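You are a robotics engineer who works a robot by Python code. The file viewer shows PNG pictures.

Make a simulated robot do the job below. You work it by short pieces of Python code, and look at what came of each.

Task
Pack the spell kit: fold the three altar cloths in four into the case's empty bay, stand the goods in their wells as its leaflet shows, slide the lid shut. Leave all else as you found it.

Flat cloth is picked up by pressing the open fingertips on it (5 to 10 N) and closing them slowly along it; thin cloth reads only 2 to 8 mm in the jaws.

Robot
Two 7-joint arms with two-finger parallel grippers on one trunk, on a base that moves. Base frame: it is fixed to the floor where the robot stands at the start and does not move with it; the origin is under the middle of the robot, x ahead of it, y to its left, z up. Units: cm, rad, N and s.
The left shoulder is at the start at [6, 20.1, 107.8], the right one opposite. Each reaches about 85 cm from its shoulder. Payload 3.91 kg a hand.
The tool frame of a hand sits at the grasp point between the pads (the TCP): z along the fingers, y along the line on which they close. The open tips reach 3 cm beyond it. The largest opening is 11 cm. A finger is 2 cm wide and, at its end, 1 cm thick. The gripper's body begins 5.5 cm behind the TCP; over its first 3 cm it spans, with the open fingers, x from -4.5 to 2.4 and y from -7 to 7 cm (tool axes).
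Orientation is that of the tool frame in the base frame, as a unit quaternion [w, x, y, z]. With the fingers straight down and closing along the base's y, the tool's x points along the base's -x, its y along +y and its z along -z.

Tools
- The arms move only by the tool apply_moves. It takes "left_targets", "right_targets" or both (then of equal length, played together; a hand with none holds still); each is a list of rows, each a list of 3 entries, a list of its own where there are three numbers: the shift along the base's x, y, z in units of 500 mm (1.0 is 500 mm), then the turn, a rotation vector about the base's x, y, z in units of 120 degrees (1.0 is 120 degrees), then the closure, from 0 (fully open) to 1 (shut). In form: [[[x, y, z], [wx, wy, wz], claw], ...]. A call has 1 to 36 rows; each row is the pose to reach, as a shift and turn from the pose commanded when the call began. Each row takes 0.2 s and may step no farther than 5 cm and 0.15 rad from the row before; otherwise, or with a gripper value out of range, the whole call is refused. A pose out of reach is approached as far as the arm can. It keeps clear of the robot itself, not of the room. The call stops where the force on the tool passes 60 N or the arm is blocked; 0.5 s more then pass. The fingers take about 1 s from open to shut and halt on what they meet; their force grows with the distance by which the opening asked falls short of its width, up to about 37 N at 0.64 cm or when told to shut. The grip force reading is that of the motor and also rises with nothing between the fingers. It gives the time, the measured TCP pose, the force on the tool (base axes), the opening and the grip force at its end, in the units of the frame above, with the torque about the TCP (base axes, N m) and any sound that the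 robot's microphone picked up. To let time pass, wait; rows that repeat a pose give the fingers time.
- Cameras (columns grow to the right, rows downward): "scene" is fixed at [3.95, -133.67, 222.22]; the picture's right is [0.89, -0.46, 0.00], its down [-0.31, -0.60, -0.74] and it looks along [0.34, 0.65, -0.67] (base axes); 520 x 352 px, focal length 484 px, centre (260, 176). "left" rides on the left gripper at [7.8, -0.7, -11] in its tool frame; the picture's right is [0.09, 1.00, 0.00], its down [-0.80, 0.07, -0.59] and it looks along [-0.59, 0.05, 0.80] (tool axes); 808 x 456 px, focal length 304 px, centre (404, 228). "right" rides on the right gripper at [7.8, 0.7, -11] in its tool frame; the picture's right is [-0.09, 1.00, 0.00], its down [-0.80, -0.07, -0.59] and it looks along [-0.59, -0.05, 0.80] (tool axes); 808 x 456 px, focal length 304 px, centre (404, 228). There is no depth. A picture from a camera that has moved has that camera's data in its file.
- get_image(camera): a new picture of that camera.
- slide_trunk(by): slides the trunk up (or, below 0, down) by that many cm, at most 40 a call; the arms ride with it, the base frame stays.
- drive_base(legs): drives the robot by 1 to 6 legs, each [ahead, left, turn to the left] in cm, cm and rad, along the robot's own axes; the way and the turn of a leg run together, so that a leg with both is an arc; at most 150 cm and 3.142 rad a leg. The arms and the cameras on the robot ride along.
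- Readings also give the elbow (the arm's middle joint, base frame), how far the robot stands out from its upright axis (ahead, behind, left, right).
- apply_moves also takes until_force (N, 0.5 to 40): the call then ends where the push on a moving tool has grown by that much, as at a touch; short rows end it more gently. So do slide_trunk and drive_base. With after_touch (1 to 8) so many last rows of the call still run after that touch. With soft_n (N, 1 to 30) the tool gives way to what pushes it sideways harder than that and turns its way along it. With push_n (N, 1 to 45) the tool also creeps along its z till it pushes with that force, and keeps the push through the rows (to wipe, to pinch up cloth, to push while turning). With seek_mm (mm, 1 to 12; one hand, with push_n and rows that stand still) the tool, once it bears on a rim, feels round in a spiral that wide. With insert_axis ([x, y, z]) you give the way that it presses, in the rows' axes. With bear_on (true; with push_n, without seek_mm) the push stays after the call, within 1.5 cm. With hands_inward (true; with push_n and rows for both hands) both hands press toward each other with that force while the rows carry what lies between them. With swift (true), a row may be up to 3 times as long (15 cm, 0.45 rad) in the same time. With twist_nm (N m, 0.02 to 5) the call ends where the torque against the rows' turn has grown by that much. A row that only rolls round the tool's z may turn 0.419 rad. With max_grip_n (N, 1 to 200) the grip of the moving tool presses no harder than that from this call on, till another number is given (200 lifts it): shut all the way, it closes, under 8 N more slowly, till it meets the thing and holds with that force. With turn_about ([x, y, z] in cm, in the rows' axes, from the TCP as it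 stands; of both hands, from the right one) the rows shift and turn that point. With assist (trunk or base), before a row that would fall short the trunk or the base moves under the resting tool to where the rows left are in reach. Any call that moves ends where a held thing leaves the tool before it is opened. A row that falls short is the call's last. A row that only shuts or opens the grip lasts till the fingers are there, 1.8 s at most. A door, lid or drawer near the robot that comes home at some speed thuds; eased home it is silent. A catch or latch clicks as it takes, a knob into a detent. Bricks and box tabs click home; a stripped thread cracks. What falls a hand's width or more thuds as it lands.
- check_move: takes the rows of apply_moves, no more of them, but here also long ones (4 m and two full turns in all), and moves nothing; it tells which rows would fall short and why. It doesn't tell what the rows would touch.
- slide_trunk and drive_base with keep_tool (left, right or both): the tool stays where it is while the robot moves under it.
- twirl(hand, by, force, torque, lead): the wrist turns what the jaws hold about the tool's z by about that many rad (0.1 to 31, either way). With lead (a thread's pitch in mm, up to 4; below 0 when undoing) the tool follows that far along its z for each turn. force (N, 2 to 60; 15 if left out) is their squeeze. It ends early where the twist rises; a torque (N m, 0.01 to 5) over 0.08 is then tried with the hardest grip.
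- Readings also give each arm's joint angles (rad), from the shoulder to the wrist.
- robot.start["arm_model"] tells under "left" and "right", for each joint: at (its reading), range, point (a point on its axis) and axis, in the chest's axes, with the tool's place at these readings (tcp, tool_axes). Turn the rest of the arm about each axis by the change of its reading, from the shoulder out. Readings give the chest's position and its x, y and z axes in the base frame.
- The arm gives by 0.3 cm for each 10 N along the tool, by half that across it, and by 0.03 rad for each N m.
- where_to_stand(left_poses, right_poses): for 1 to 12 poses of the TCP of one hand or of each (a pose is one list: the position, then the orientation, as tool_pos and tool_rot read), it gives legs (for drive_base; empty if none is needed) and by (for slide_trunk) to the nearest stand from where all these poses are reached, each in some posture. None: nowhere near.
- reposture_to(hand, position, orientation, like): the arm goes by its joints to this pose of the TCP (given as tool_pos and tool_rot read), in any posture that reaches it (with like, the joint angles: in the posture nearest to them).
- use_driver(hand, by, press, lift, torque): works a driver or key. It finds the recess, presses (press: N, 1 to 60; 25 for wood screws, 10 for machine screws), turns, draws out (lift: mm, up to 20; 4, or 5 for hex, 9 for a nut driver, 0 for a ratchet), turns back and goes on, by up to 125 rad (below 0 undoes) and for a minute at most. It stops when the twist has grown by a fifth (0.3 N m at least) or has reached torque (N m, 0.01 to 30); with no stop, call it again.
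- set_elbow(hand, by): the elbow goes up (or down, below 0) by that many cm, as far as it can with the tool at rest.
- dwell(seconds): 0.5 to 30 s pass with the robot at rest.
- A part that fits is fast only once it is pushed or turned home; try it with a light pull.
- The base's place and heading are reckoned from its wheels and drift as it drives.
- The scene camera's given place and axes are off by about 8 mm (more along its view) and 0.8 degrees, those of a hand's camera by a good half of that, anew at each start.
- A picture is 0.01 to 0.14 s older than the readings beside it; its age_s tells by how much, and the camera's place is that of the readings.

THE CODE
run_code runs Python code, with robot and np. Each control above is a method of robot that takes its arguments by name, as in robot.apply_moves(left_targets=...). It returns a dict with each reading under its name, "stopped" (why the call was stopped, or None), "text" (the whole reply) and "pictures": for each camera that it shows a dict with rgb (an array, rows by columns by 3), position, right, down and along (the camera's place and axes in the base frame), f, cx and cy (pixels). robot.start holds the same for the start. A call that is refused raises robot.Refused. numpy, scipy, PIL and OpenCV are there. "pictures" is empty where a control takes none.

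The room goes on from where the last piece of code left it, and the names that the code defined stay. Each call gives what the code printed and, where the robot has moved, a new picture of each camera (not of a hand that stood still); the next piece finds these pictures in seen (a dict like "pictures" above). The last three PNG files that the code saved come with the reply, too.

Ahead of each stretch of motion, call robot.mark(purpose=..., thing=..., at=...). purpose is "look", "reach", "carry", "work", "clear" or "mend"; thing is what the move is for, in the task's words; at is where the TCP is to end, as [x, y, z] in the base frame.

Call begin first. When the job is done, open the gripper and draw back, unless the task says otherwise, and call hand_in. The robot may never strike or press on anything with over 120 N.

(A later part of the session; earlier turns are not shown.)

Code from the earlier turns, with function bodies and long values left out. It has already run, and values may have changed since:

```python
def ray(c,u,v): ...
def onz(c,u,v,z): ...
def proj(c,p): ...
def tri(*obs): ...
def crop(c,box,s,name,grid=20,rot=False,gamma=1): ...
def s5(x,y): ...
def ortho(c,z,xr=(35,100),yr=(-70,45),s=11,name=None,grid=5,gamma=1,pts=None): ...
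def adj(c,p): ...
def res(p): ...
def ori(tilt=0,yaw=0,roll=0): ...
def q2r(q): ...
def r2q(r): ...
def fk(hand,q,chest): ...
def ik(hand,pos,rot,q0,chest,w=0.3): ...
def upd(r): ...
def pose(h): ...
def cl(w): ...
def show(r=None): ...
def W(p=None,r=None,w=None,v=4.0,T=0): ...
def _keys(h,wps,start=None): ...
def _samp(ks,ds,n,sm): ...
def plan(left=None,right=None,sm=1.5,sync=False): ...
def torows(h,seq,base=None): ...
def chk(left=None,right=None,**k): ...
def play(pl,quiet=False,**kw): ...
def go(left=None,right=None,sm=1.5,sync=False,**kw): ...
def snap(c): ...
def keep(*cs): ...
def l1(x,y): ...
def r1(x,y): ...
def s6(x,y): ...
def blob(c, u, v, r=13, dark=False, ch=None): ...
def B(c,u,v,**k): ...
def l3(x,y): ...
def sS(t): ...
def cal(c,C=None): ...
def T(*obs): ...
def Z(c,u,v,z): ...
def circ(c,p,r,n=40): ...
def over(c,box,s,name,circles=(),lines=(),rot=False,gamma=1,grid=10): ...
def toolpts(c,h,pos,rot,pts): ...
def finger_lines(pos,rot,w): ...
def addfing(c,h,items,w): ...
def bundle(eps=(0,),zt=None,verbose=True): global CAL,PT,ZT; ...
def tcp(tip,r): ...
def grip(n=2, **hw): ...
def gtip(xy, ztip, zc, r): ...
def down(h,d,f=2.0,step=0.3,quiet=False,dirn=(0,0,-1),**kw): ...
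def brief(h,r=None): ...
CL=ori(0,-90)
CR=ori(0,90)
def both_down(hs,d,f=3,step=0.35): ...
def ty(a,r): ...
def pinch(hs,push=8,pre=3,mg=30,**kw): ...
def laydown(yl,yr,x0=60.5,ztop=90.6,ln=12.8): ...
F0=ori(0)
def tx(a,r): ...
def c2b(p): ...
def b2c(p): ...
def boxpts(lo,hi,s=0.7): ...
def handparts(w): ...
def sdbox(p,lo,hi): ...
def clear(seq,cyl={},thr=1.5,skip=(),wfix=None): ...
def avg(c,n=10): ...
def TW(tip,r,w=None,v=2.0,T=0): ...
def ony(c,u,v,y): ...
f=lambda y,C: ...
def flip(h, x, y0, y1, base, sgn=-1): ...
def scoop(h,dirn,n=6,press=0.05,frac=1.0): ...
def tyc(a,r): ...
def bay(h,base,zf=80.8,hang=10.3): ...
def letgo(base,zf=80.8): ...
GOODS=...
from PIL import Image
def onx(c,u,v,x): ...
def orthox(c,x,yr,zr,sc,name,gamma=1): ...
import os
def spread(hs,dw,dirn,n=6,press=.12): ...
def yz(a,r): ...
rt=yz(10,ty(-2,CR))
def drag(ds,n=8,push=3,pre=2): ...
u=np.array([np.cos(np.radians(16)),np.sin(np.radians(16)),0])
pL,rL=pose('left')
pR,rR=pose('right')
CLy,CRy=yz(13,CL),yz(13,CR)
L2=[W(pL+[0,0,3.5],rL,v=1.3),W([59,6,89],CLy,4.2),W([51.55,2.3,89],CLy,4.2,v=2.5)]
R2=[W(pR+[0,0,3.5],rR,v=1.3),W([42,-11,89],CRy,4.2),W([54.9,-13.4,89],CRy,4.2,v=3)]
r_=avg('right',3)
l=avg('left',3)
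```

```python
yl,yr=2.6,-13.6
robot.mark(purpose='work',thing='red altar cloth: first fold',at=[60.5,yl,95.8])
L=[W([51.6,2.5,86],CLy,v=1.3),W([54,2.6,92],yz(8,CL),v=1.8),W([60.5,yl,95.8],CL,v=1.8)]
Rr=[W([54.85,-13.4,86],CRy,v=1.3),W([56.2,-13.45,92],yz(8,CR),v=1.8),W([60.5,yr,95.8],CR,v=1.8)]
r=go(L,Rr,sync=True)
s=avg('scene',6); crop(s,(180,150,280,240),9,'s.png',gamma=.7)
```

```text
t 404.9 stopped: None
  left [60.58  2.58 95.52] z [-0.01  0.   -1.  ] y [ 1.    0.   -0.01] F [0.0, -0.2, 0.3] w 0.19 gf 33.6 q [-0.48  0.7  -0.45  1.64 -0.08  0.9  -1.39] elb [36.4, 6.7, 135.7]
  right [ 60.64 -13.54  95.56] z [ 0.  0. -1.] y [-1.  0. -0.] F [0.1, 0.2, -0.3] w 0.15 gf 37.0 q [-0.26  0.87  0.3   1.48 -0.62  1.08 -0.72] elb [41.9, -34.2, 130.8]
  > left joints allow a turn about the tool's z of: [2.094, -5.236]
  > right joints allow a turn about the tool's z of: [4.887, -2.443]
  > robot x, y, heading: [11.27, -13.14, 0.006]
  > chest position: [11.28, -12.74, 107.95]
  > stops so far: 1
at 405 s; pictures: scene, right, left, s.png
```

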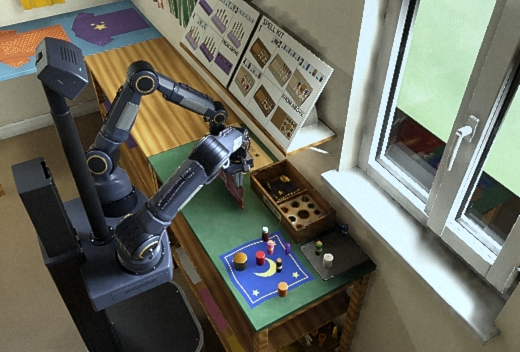

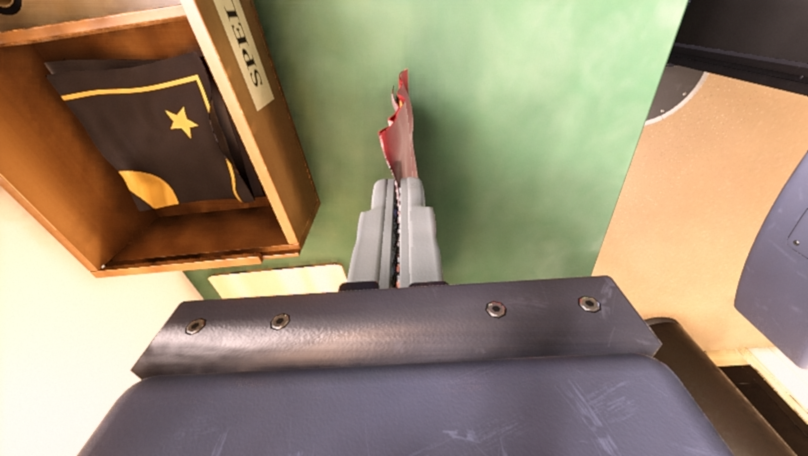

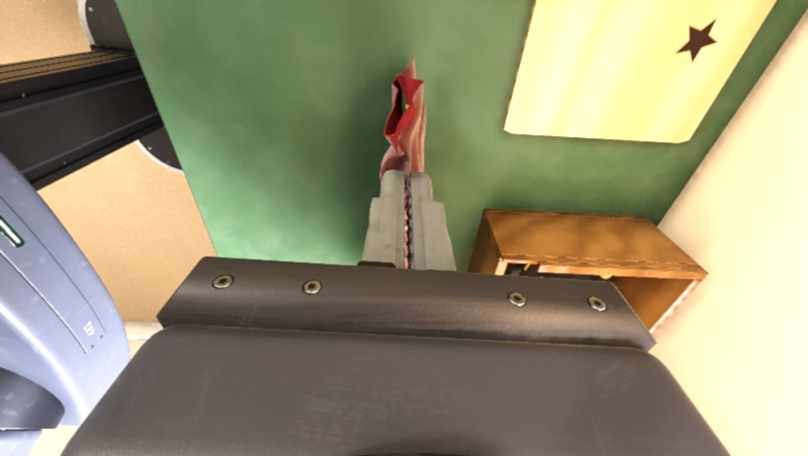

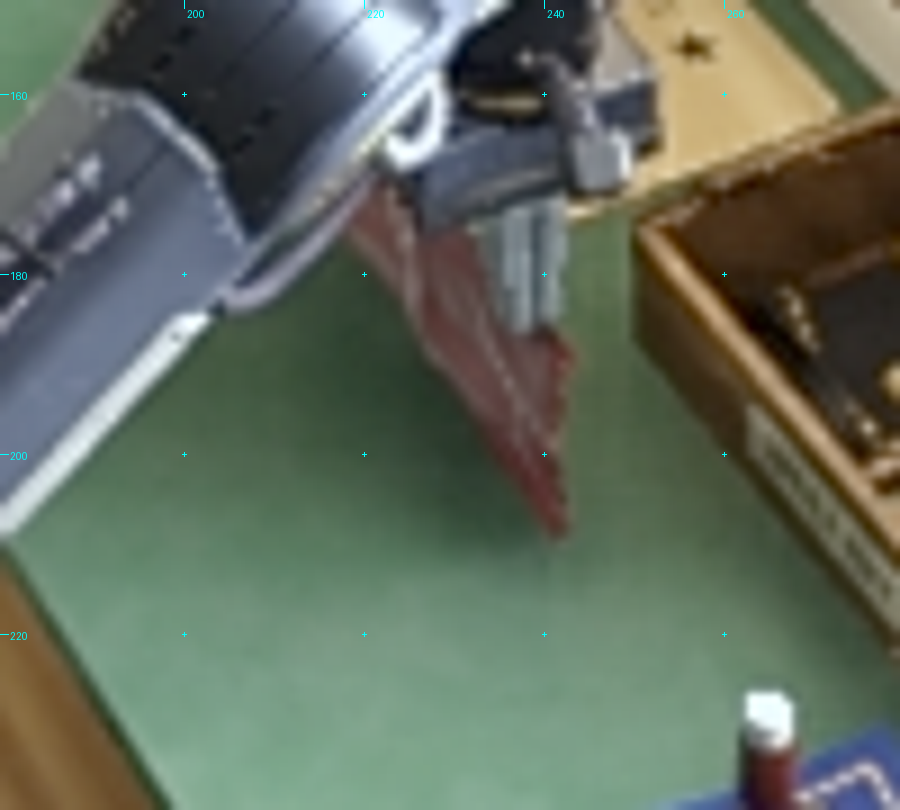

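```python
L,Rr=laydown(yl,yr,60.5,90.6,14.0)
r=go(L,Rr,sync=True)
def both(xr=(35,72),yr_=(-24,14),sc=20,z=80.1,grid=5,n=3):
    global l,r_
    r_=avg('right',n); l=avg('left',n)
    ortho(cal(l),z,xr,yr_,sc,'a.png',grid=grid); ortho(cal(r_),z,xr,yr_,sc,'b.png',grid=grid)
    Image.fromarray(np.hstack([np.array(Image.open(n)) for n in('a.png','b.png')])).save('ab.png'); os.remove('a.png'); os.remove('b.png')
both((40,66),(-22,11),24)
```

```text
t 410.1 stopped: None
  left [44.92  2.69 83.64] z [ 0.51  0.   -0.86] y [ 0.86 -0.    0.51] F [1.2, -1.9, -1.2] w 0.19 gf 33.2 q [-0.77  1.03 -0.65  2.55 -0.02 -0.69 -1.15] elb [37.8, -5.7, 131.3]
  right [ 45.01 -13.66  83.56] z [ 0.5   0.   -0.87] y [-0.87 -0.   -0.5 ] F [-0.2, 1.4, 0.0] w 0.15 gf 36.5 q [-0.87  1.02 -0.14  2.29 -2.12  0.58  1.3 ] elb [35.7, -18.4, 132.2]
  > left joints allow a turn about the tool's z of: [0.0, -6.283]
  > right joints allow a turn about the tool's z of: [2.793, -0.349]
  > robot x, y, heading: [11.27, -13.14, 0.006]
  > chest position: [11.19, -12.74, 107.99]
  > stops so far: 1
at 410 s; pictures: scene, right, left, ab.png
```

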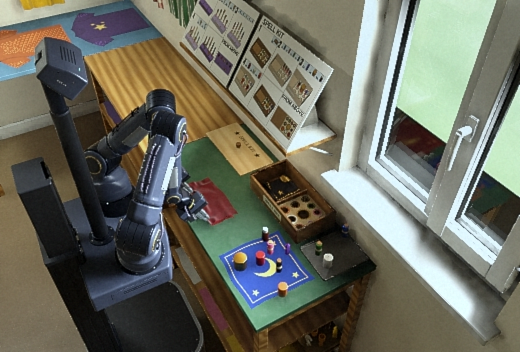

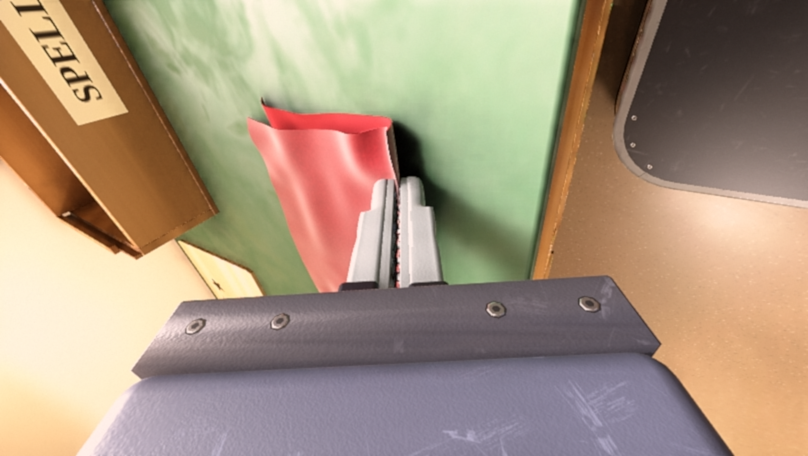

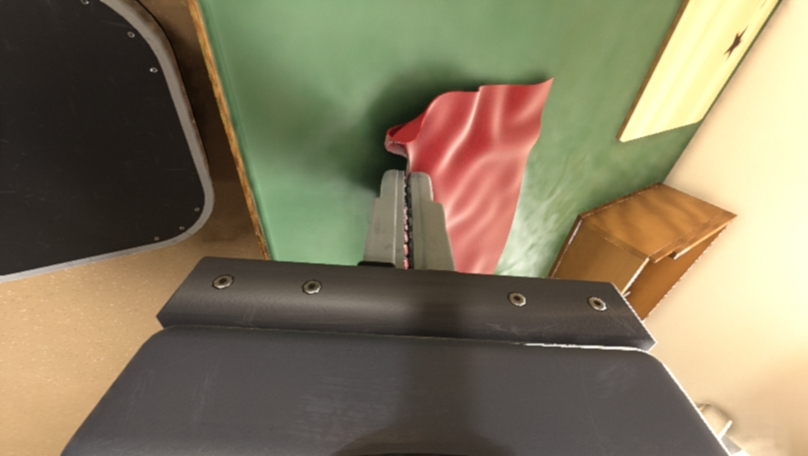

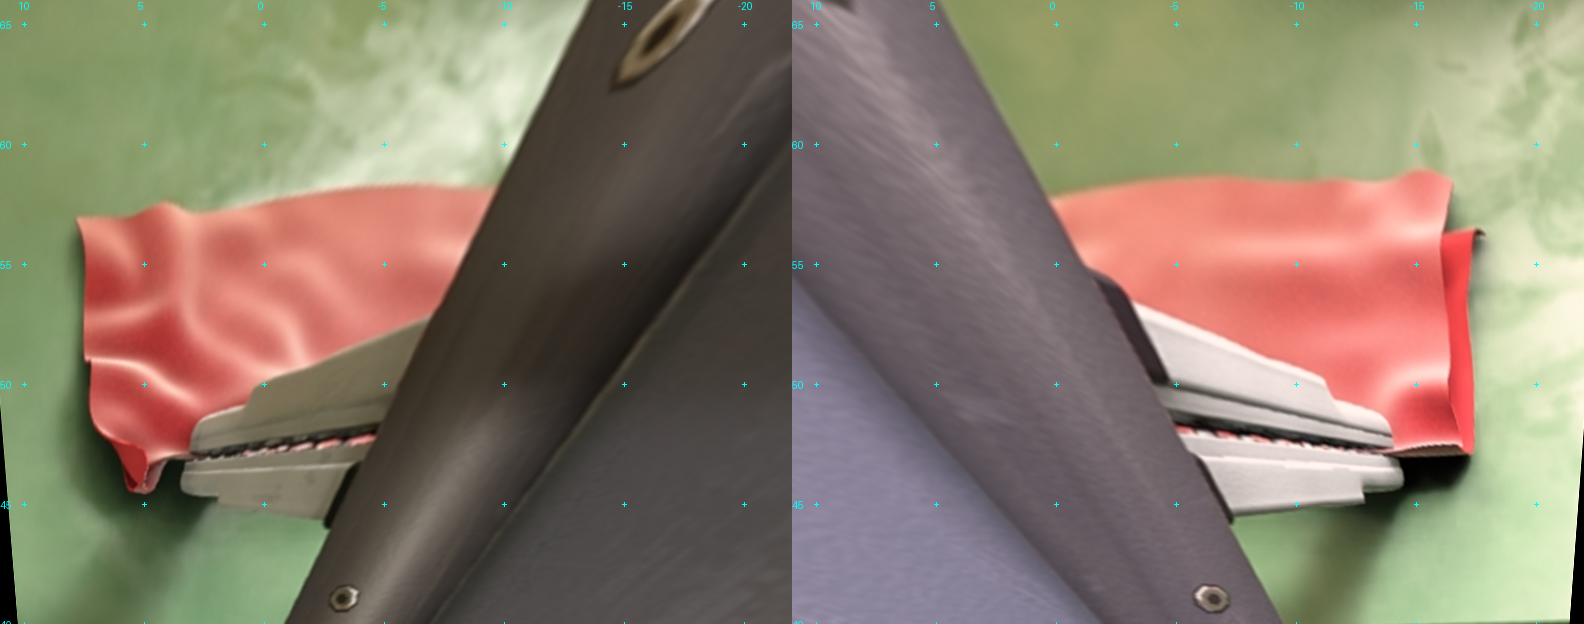

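```python
robot.mark(purpose='clear',thing='red altar cloth: let go of the first fold',at=[43,yl,88.6])
pL,rL=pose('left'); pR,rR=pose('right')
L=[W(pL+[0,0,.5],rL,1.6,T=2.5),W(pL+[-2,0,4.5],ty(22,CL),v=1.5),W([47,5,92],ty(5,CL),3.0,v=2.5)]
Rr=[W(pR+[0,0,.5],rR,1.6,T=2.5),W(pR+[-2,0,4.5],ty(22,CR),v=1.5),W([48,-15,91],ty(5,CR),4.5,v=2.5)]
r=go(L,Rr,sync=True,max_grip_n=200)
both((40,66),(-22,11),24)
```

```text
t 412.6 stopped: None
  left [47.07  4.9  91.95] z [ 0.08 -0.   -1.  ] y [1.   0.   0.08] F [0.3, -0.2, 0.1] w 2.85 gf 0.1 q [-0.67  0.49 -0.62  2.23 -0.16  0.45 -1.33] elb [29.6, 8.3, 139.3]
  right [ 48.01 -15.06  90.99] z [ 0.09 -0.01 -1.  ] y [-1.    0.   -0.09] F [0.0, -0.1, -0.2] w 4.46 gf 0.1 q [-0.44  0.71  0.14  2.03 -0.76  0.67 -0.37] elb [36.9, -32.9, 135.3]
  > left joints allow a turn about the tool's z of: [2.269, -5.585]
  > right joints allow a turn about the tool's z of: [4.887, -2.967]
  > robot x, y, heading: [11.27, -13.14, 0.006]
  > chest position: [11.21, -12.74, 107.93]
  > stops so far: 1
at 413 s; pictures: scene, right, left, ab.png
```

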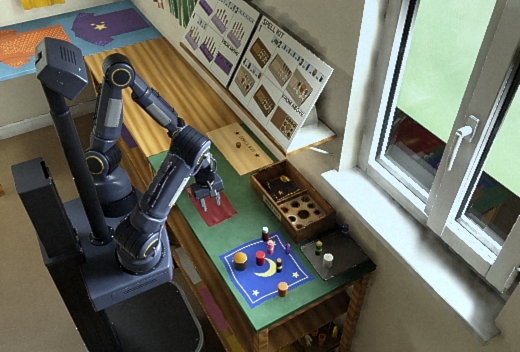

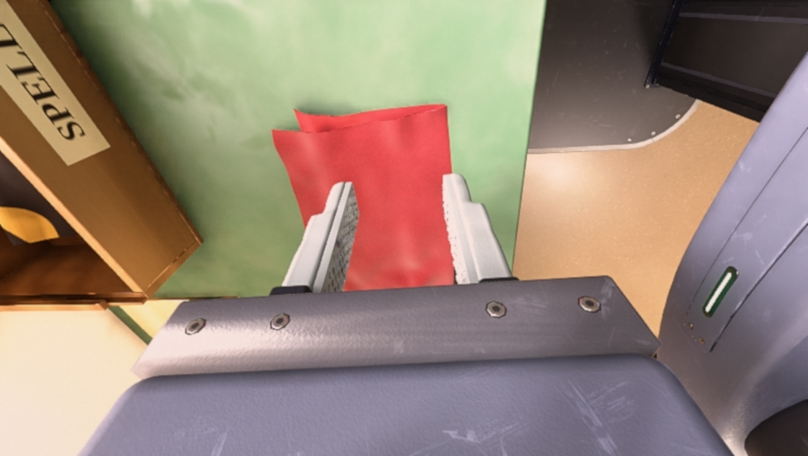

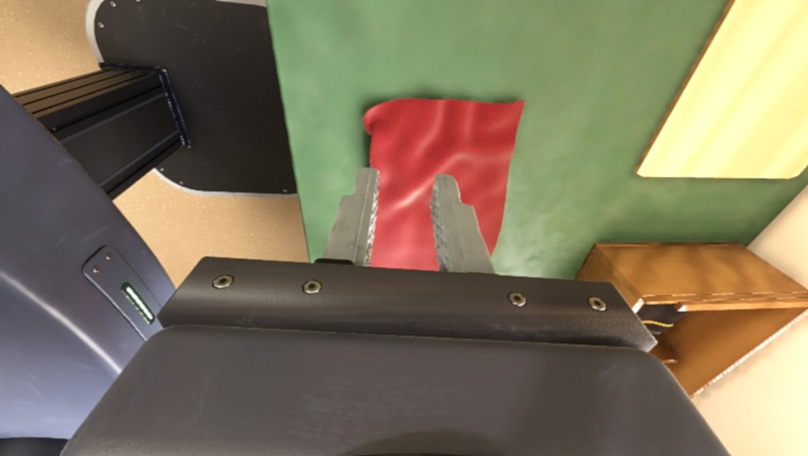

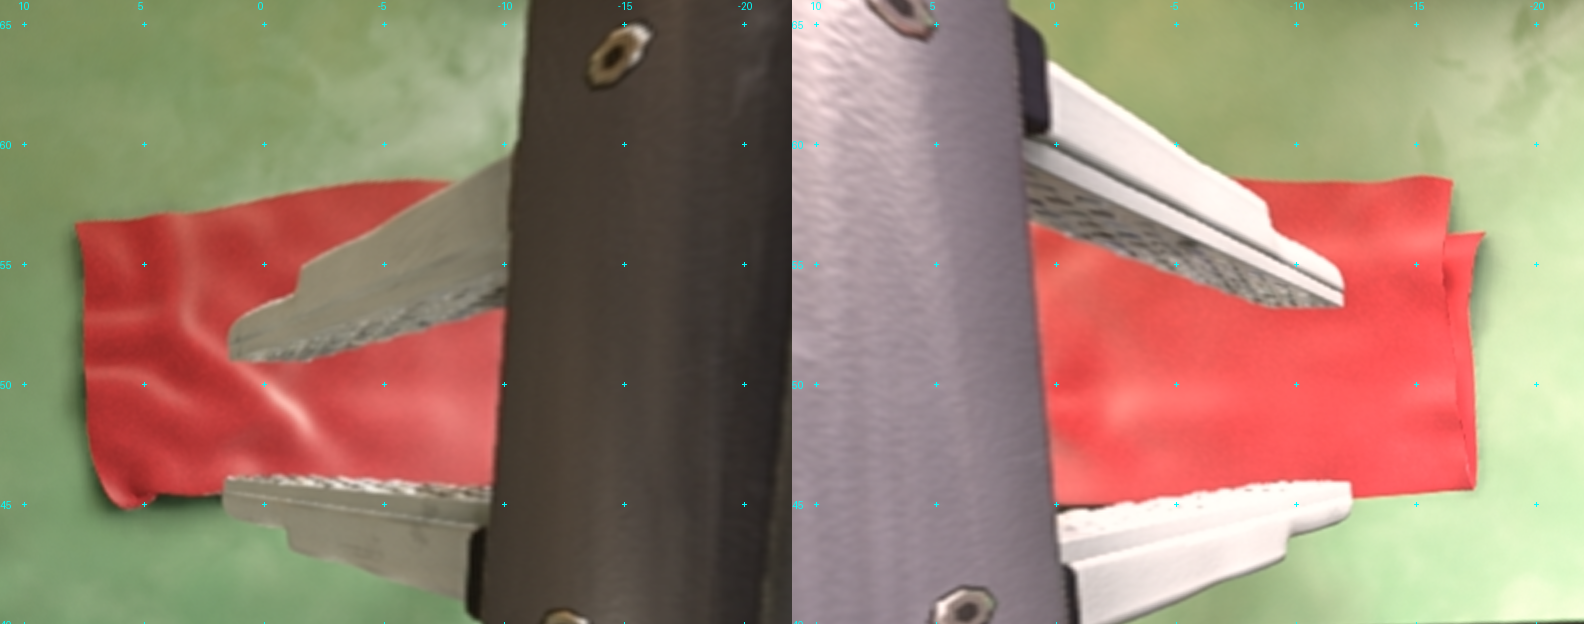

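```python
X=51.3; w0=5.0; ypin=-13.4   # inner face of the inner finger
rs=tx(1.5,F0)
Lpark=[W([46,16,96],CL,v=3),W([45,27,99],CL,v=3)]
R1=[W([50.5,-16,89],yz(45,F0),w0),W([X,ypin-w0/2-.08,86.5],rs,w0,v=2.5),W([X,ypin-w0/2-.08,84.2],rs,v=1.3)]
fl=flip('right',X,ypin,5.0,F0,sgn=1)
chk(left=Lpark,right=R1+fl)
print(clear(plan(None,R1+fl)['right'],GOODS,skip=('table',)))
print(clear(plan(None,fl)['right'],GOODS,wfix=.5))
```

```text
33 rows: every row is in reach
{}
{('fing', 'table'): (-0.11, 29)}
at 413 s; pictures: scene
```

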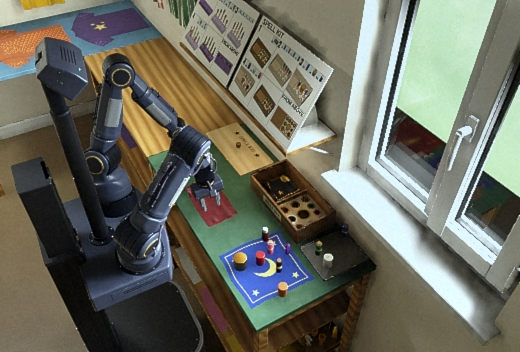

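```python
robot.mark(purpose='reach',thing='red altar cloth: end of the strip',at=[X,ypin-w0/2,83.1])
r=go(Lpark,R1,quiet=True)
r=down('right',1.5,f=2.5,step=.25); 
r_=avg('right',3); crop(r_,(280,90,520,290),4,'r.png',grid=20)
```

```text
t 418.3 stopped: stopped in row 6 (right hand): the force on the tool changed by as much as was asked; the commanded pose now lies on the row's line, as far along as the tool got
  left [44.96 27.   98.96] z [ 0. -0. -1.] y [1. 0. 0.] F [0.0, 0.2, 0.3] w 2.85 gf 0.0 q [-0.23  0.18 -0.78  1.98 -0.23  0.87 -1.98] elb [22.8, 17.5, 139.7]
  right [ 51.31 -15.88  83.1 ] z [ 0.    0.02 -1.  ] y [-0.    1.    0.02] F [0.5, 0.0, 1.1] w 4.87 gf 0.2 q [-0.55  0.95 -0.2   1.89 -0.3   0.46  0.7 ] elb [40.4, -26.1, 131.4]
  > right joints allow a turn about the tool's z of: [3.491, -4.363]
  > robot x, y, heading: [11.27, -13.14, 0.006]
  > chest position: [11.2, -12.67, 107.94]
  > stops so far: 1
  > stopped in row 6 (right hand): the force on the tool changed by as much as was asked; the commanded pose now lies on the row's line, as far along as the tool got
at 418 s; pictures: scene, right, left, r.png
```

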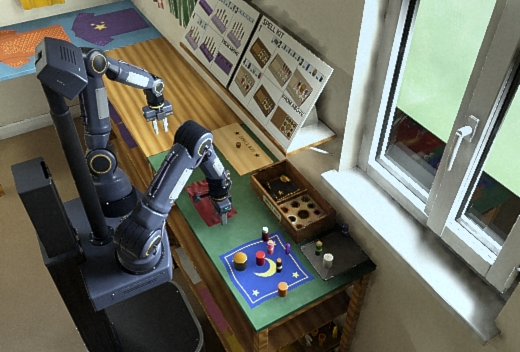

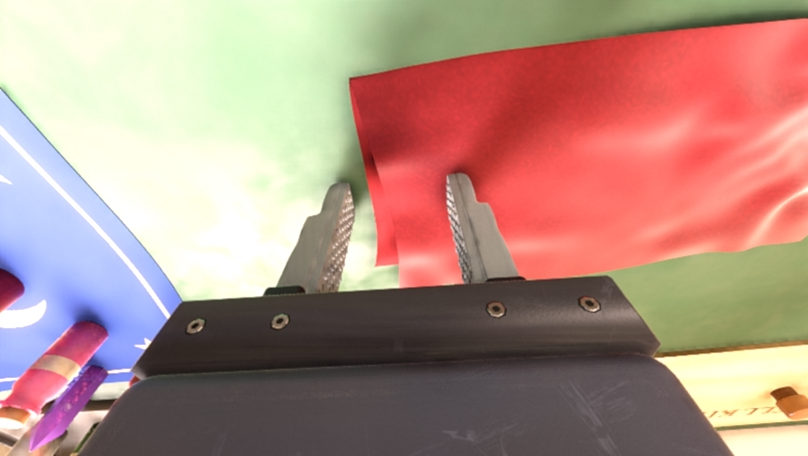

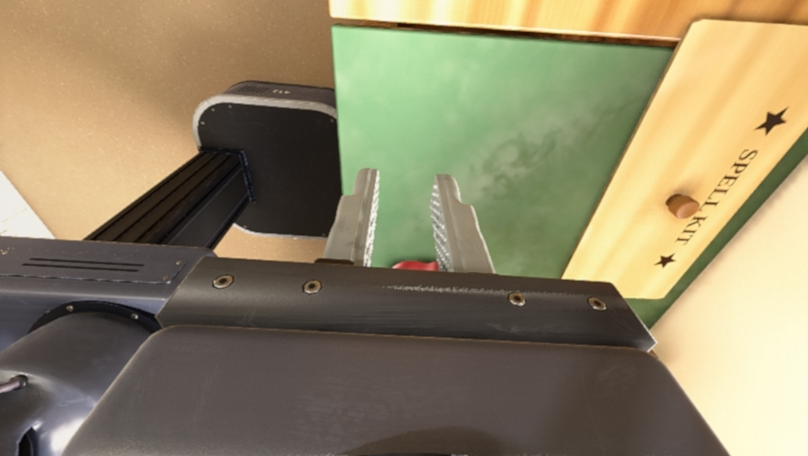

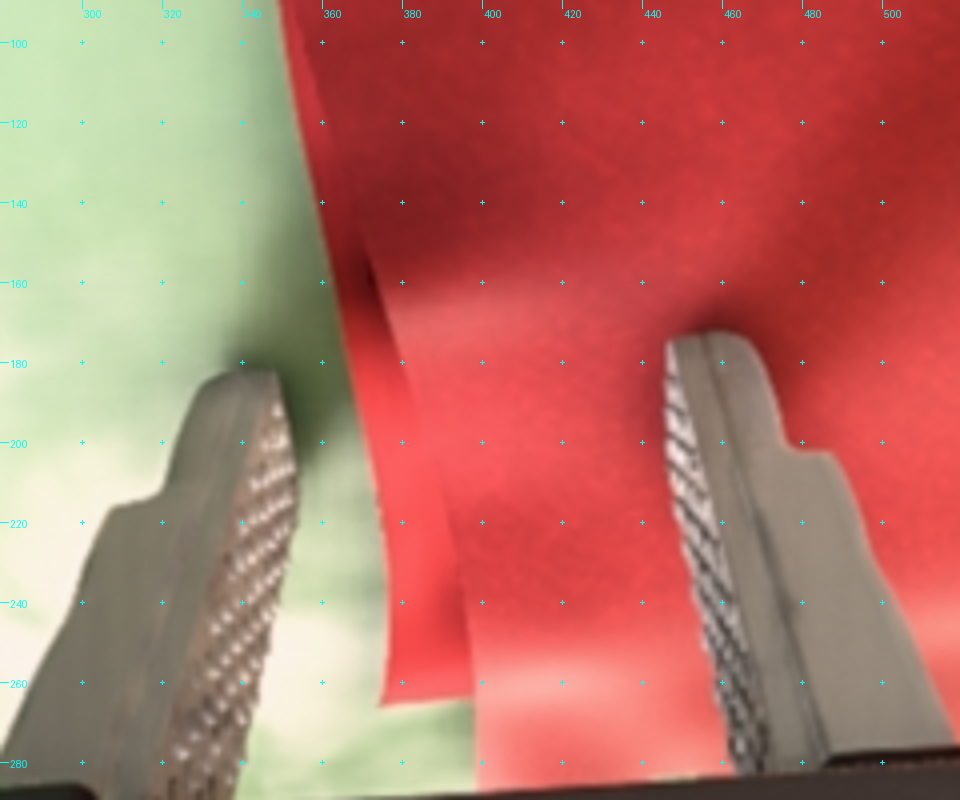

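```python
robot.mark(purpose='work',thing='red altar cloth: pinch both layers at the end',at=[X,ypin-.1,83.1])
r=scoop('right',(0,1,0),n=8,press=.05); brief('right')
r_=avg('right',3); crop(r_,(280,90,520,290),4,'r.png',grid=20)
s=avg('scene',6); crop(s,(180,170,260,240),10,'s.png',gamma=.7)
```

```text
right t 421.3 [ 51.29 -13.75  83.14] F [-0.3, -2.3, 3.2] w 0.74 gf 32.5 | None
at 421 s; pictures: scene, right, r.png, s.png
```

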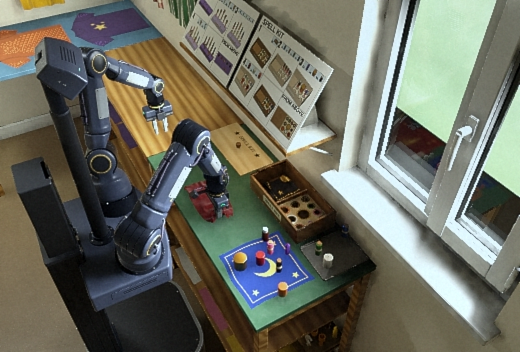

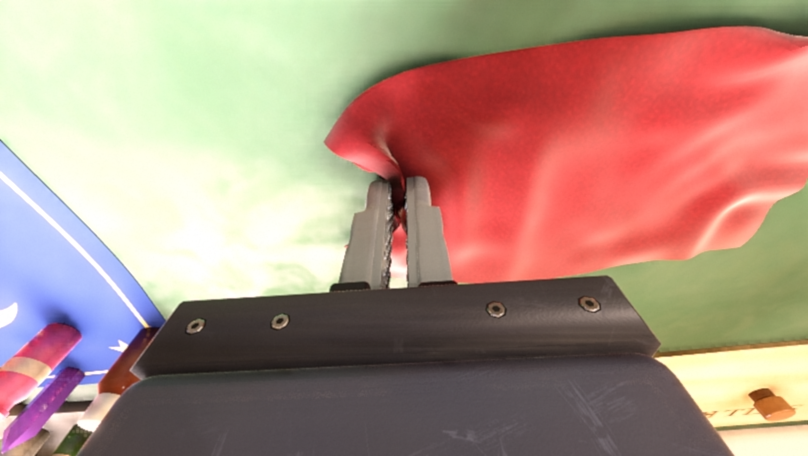

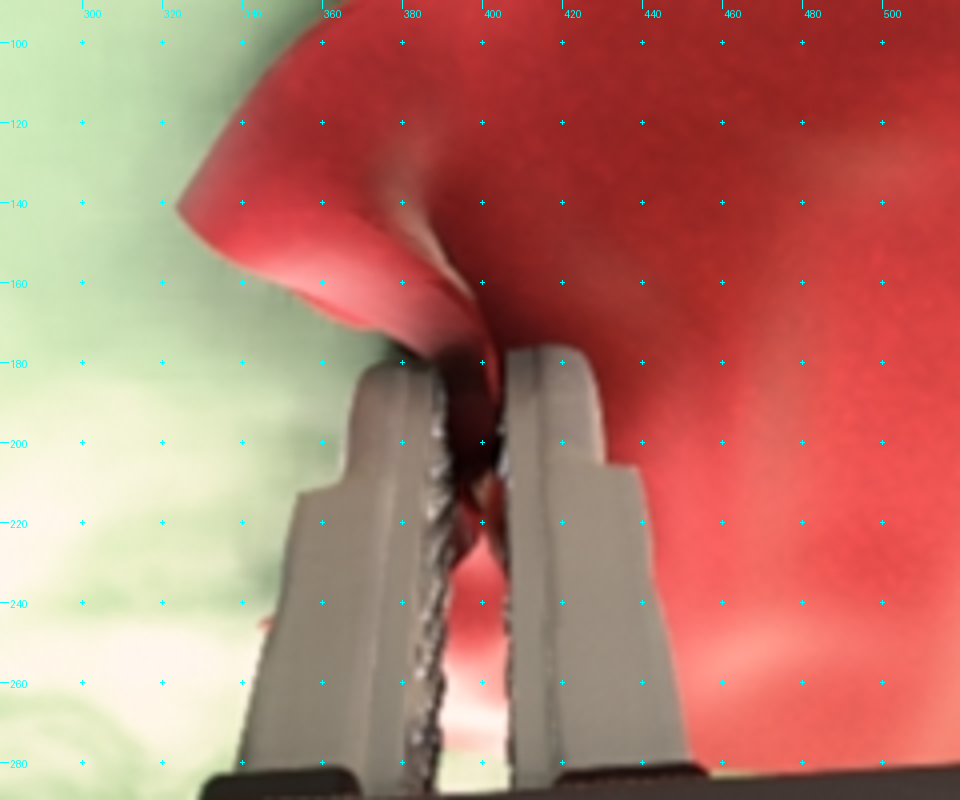

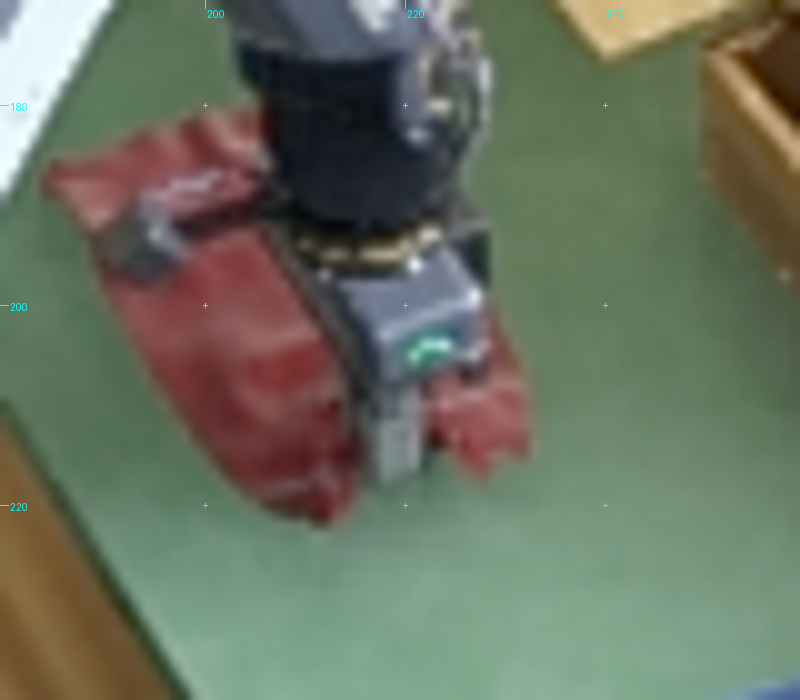

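```python
robot.mark(purpose='work',thing='red altar cloth: second fold',at=[X,6.1,84.3])
r=go(None,flip('right',X,-13.7,4.4,F0,sgn=1))
r_=avg('right',3); ortho(cal(r_),80.3,(40,66),(-14,14),30,'b.png',grid=2)
s=avg('scene',6); crop(s,(170,150,260,240),9,'s.png',gamma=.7)
```

```text
t 425.8 stopped: None
  left [44.96 27.01 98.95] z [ 0. -0. -1.] y [1. 0. 0.] F [0.0, 0.3, 0.2] w 2.85 gf 0.0 q [-0.23  0.18 -0.78  1.98 -0.23  0.87 -1.97] elb [22.7, 17.5, 139.7]
  right [51.27  6.24 84.12] z [ 0.01 -0.57 -0.82] y [ 0.    0.82 -0.57] F [-1.0, -1.0, 0.1] w 0.74 gf 32.6 q [-1.01  1.66 -0.26  0.67 -0.27  1.62  1.03] elb [34.8, -5.0, 114.9]
  > right joints allow a turn about the tool's z of: [2.094, -4.189]
  > robot x, y, heading: [11.27, -13.14, 0.006]
  > chest position: [11.19, -12.57, 107.94]
  > stops so far: 1
at 426 s; pictures: scene, right, b.png, s.png
```

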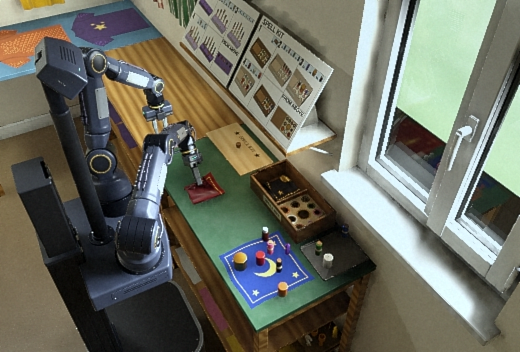

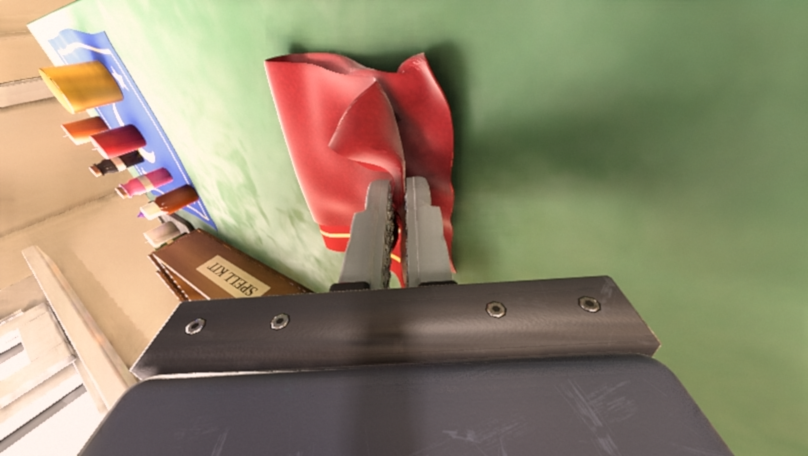

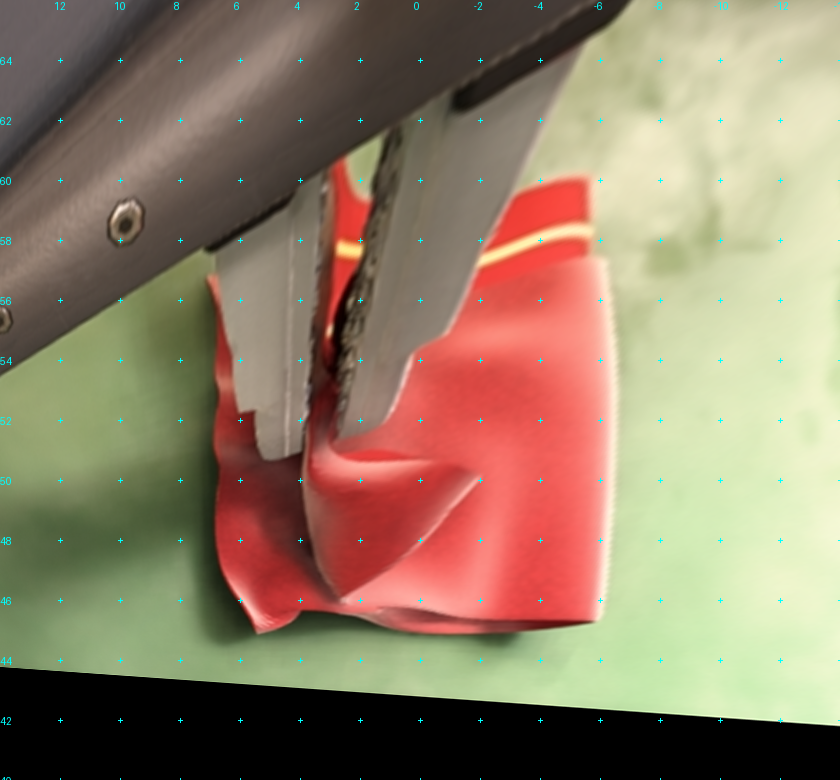

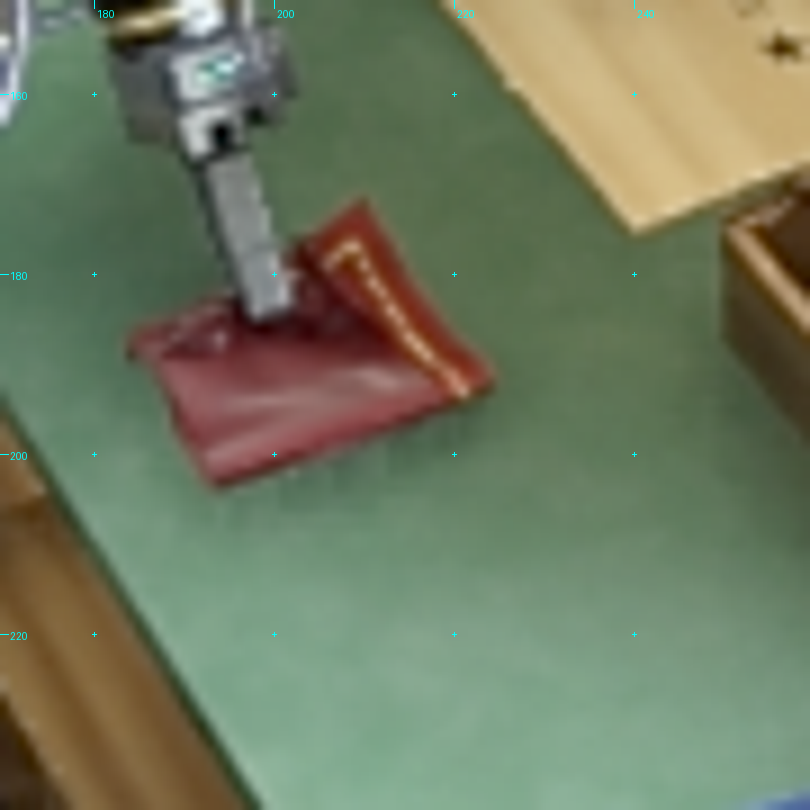

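```python
robot.mark(purpose='clear',thing='red altar cloth: let go of the second fold',at=[X,10.7,88.7])
p,rr=pose('right')
r=go(None,[W(p+[0,.2,.2],None,1.5,T=2.5),W(p+[0,4.7,.3],None,1.8,v=1.2),W(p+[0,4.7,4.5],v=2),W([X,3,91],tx(-10,F0),3.5,v=2.5)])
r_=avg('right',3); ortho(cal(r_),80.5,(40,66),(-14,14),30,'b.png',grid=2)
s=avg('scene',6); crop(s,(170,150,260,240),9,'s.png',gamma=.7)
```

```text
t 428.0 stopped: None
  left [44.96 27.01 98.95] z [ 0. -0. -1.] y [1. 0. 0.] F [0.0, 0.2, 0.2] w 2.85 gf 0.0 q [-0.23  0.18 -0.78  1.98 -0.23  0.87 -1.97] elb [22.7, 17.5, 139.7]
  right [51.36 10.32 84.46] z [ 0.01 -0.57 -0.82] y [ 0.    0.82 -0.57] F [-0.8, -0.6, -0.2] w 1.74 gf 0.1 q [-0.98  1.9  -0.26  0.13 -0.27  1.91  0.98] elb [34.7, -4.1, 106.7]
  > right hand out of reach, approached as far as the arm can: row 8 (row 8: the arm is stretched; short by 1.2 cm and 0.0 rad)
  > right joints allow a turn about the tool's z of: [1.92, -4.014]
  > robot x, y, heading: [11.27, -13.14, 0.006]
  > chest position: [11.19, -12.57, 107.94]
  > stops so far: 1
at 428 s; pictures: scene, right, b.png, s.png
```

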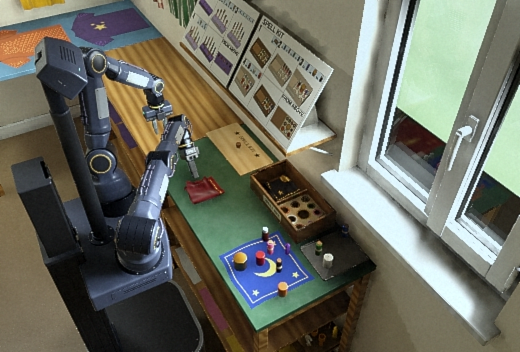

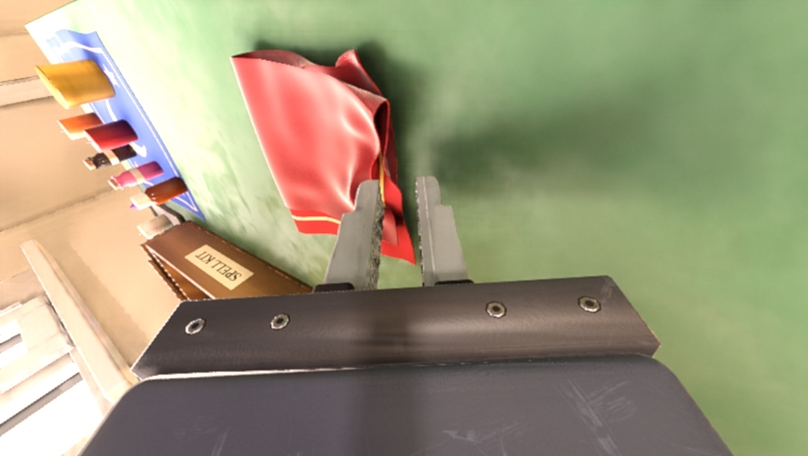

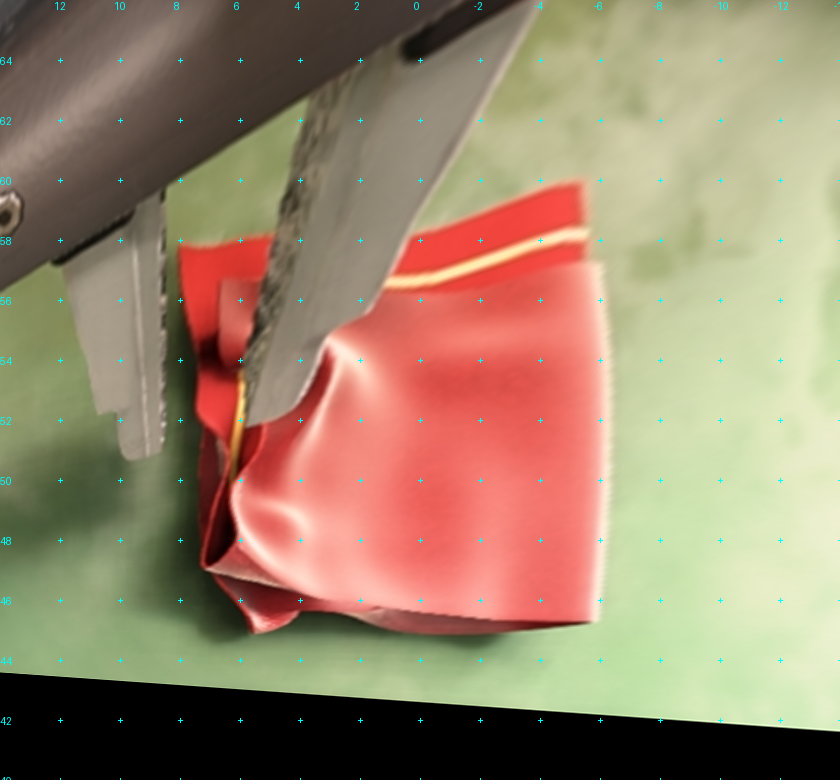

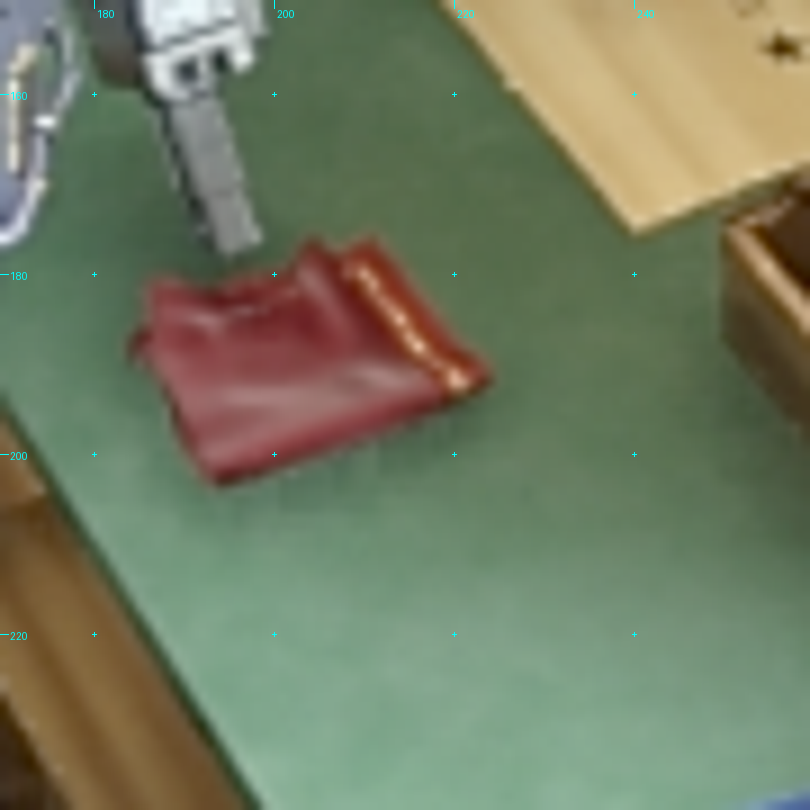

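```python
p,rr=pose('right'); tip=p+3*rr.apply([0,0,1]); print(tip)
R1=[TW(tip+[0,1.0,.6],tx(-26,F0),v=1.2),TW(tip+[0,1.3,4.5],tx(-14,F0),v=1.8),W([X,-4.5,90],tx(1,F0),3.5,v=2.5)]
chk(right=R1)
robot.mark(purpose='reach',thing='red altar cloth: folded packet',at=[X,-4.7,83.2])
r=go(None,R1)
r_=avg('right',3); ortho(cal(r_),80.5,(40,66),(-14,14),30,'b.png',grid=2)
s=avg('scene',6); crop(s,(170,150,260,240),9,'s.png',gamma=.7)
```

```text
[51.37715954  8.59832594 82.00326559]
12 rows: every row is in reach
t 432.3 stopped: None
  left [44.96 27.   98.95] z [ 0. -0. -1.] y [1. 0. 0.] F [0.2, 0.1, 0.5] w 2.85 gf 0.1 q [-0.23  0.18 -0.79  1.98 -0.22  0.86 -1.98] elb [22.8, 17.5, 139.7]
  right [51.27 -4.56 90.06] z [-0.01  0.02 -1.  ] y [-0.    1.    0.02] F [0.1, 0.3, 0.0] w 3.53 gf 0.1 q [ 0.01  1.33  1.07  1.65 -1.36  1.4   1.52] elb [49.9, -35.9, 115.4]
  > right joints allow a turn about the tool's z of: [3.142, -4.538]
  > robot x, y, heading: [11.27, -13.14, 0.006]
  > chest position: [11.22, -12.67, 108.0]
  > stops so far: 1
at 432 s; pictures: scene, right, b.png, s.png
```

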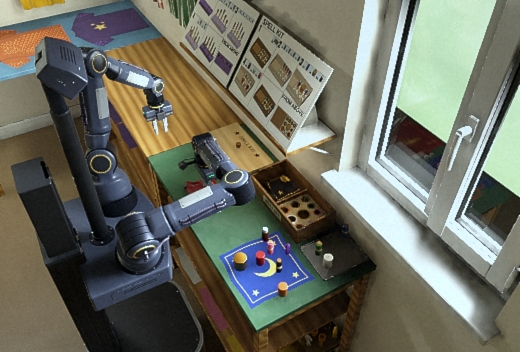

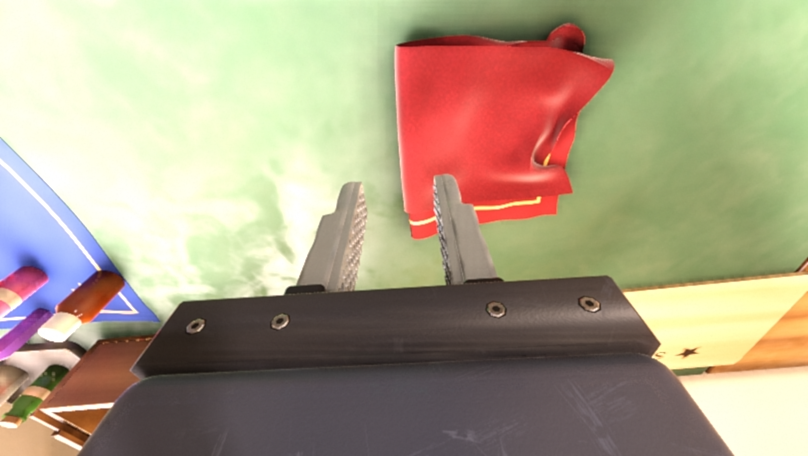

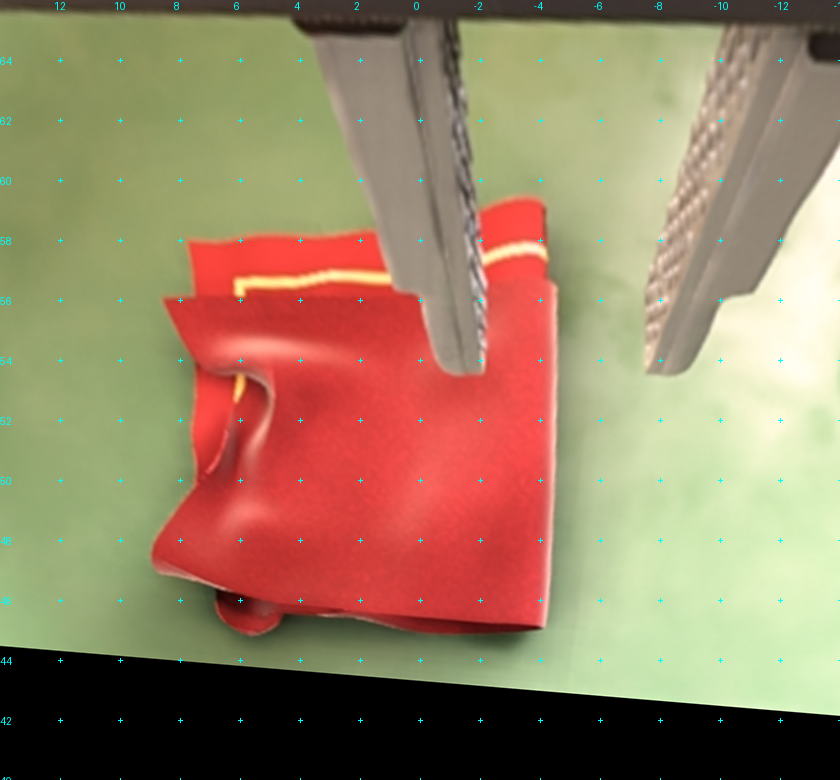

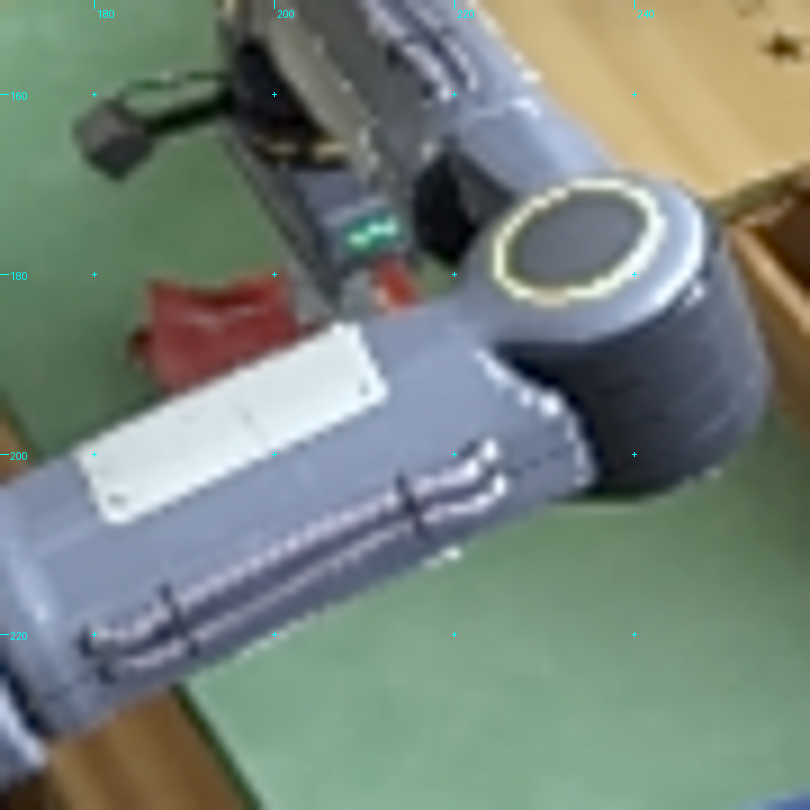

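```python
X=51.8; rs=tx(1.2,F0)
r=go(None,[W([X,-3.7,87],rs,3.5,v=2),W([X,-3.7,84.4],rs,v=1.3)],quiet=True)
r=down('right',1.6,f=2.5,step=.25,quiet=True); brief('right')
r_=avg('right',2); crop(r_,(280,60,560,290),3,'r0.png',grid=20)
robot.mark(purpose='work',thing='red altar cloth: pinch the packet at its crease',at=[X,-2.1,83.1])
r=scoop('right',(0,1,0),n=7,press=.2); brief('right')
r_=avg('right',2); crop(r_,(280,60,560,290),3,'r.png',grid=20)
```

```text
right t 435.8 [51.8  -3.68 83.22] F [0.2, -0.1, 1.0] w 3.53 gf 0.0 | stopped in row 7 (right hand): the force on the tool changed by as much as was asked; the commanded pose now lies on the row's line, as far along as the tool got
right t 438.6 [51.86 -2.28 83.25] F [0.8, -5.0, 7.1] w 0.99 gf 35.1 | None
at 439 s; pictures: scene, right, r0.png, r.png
```

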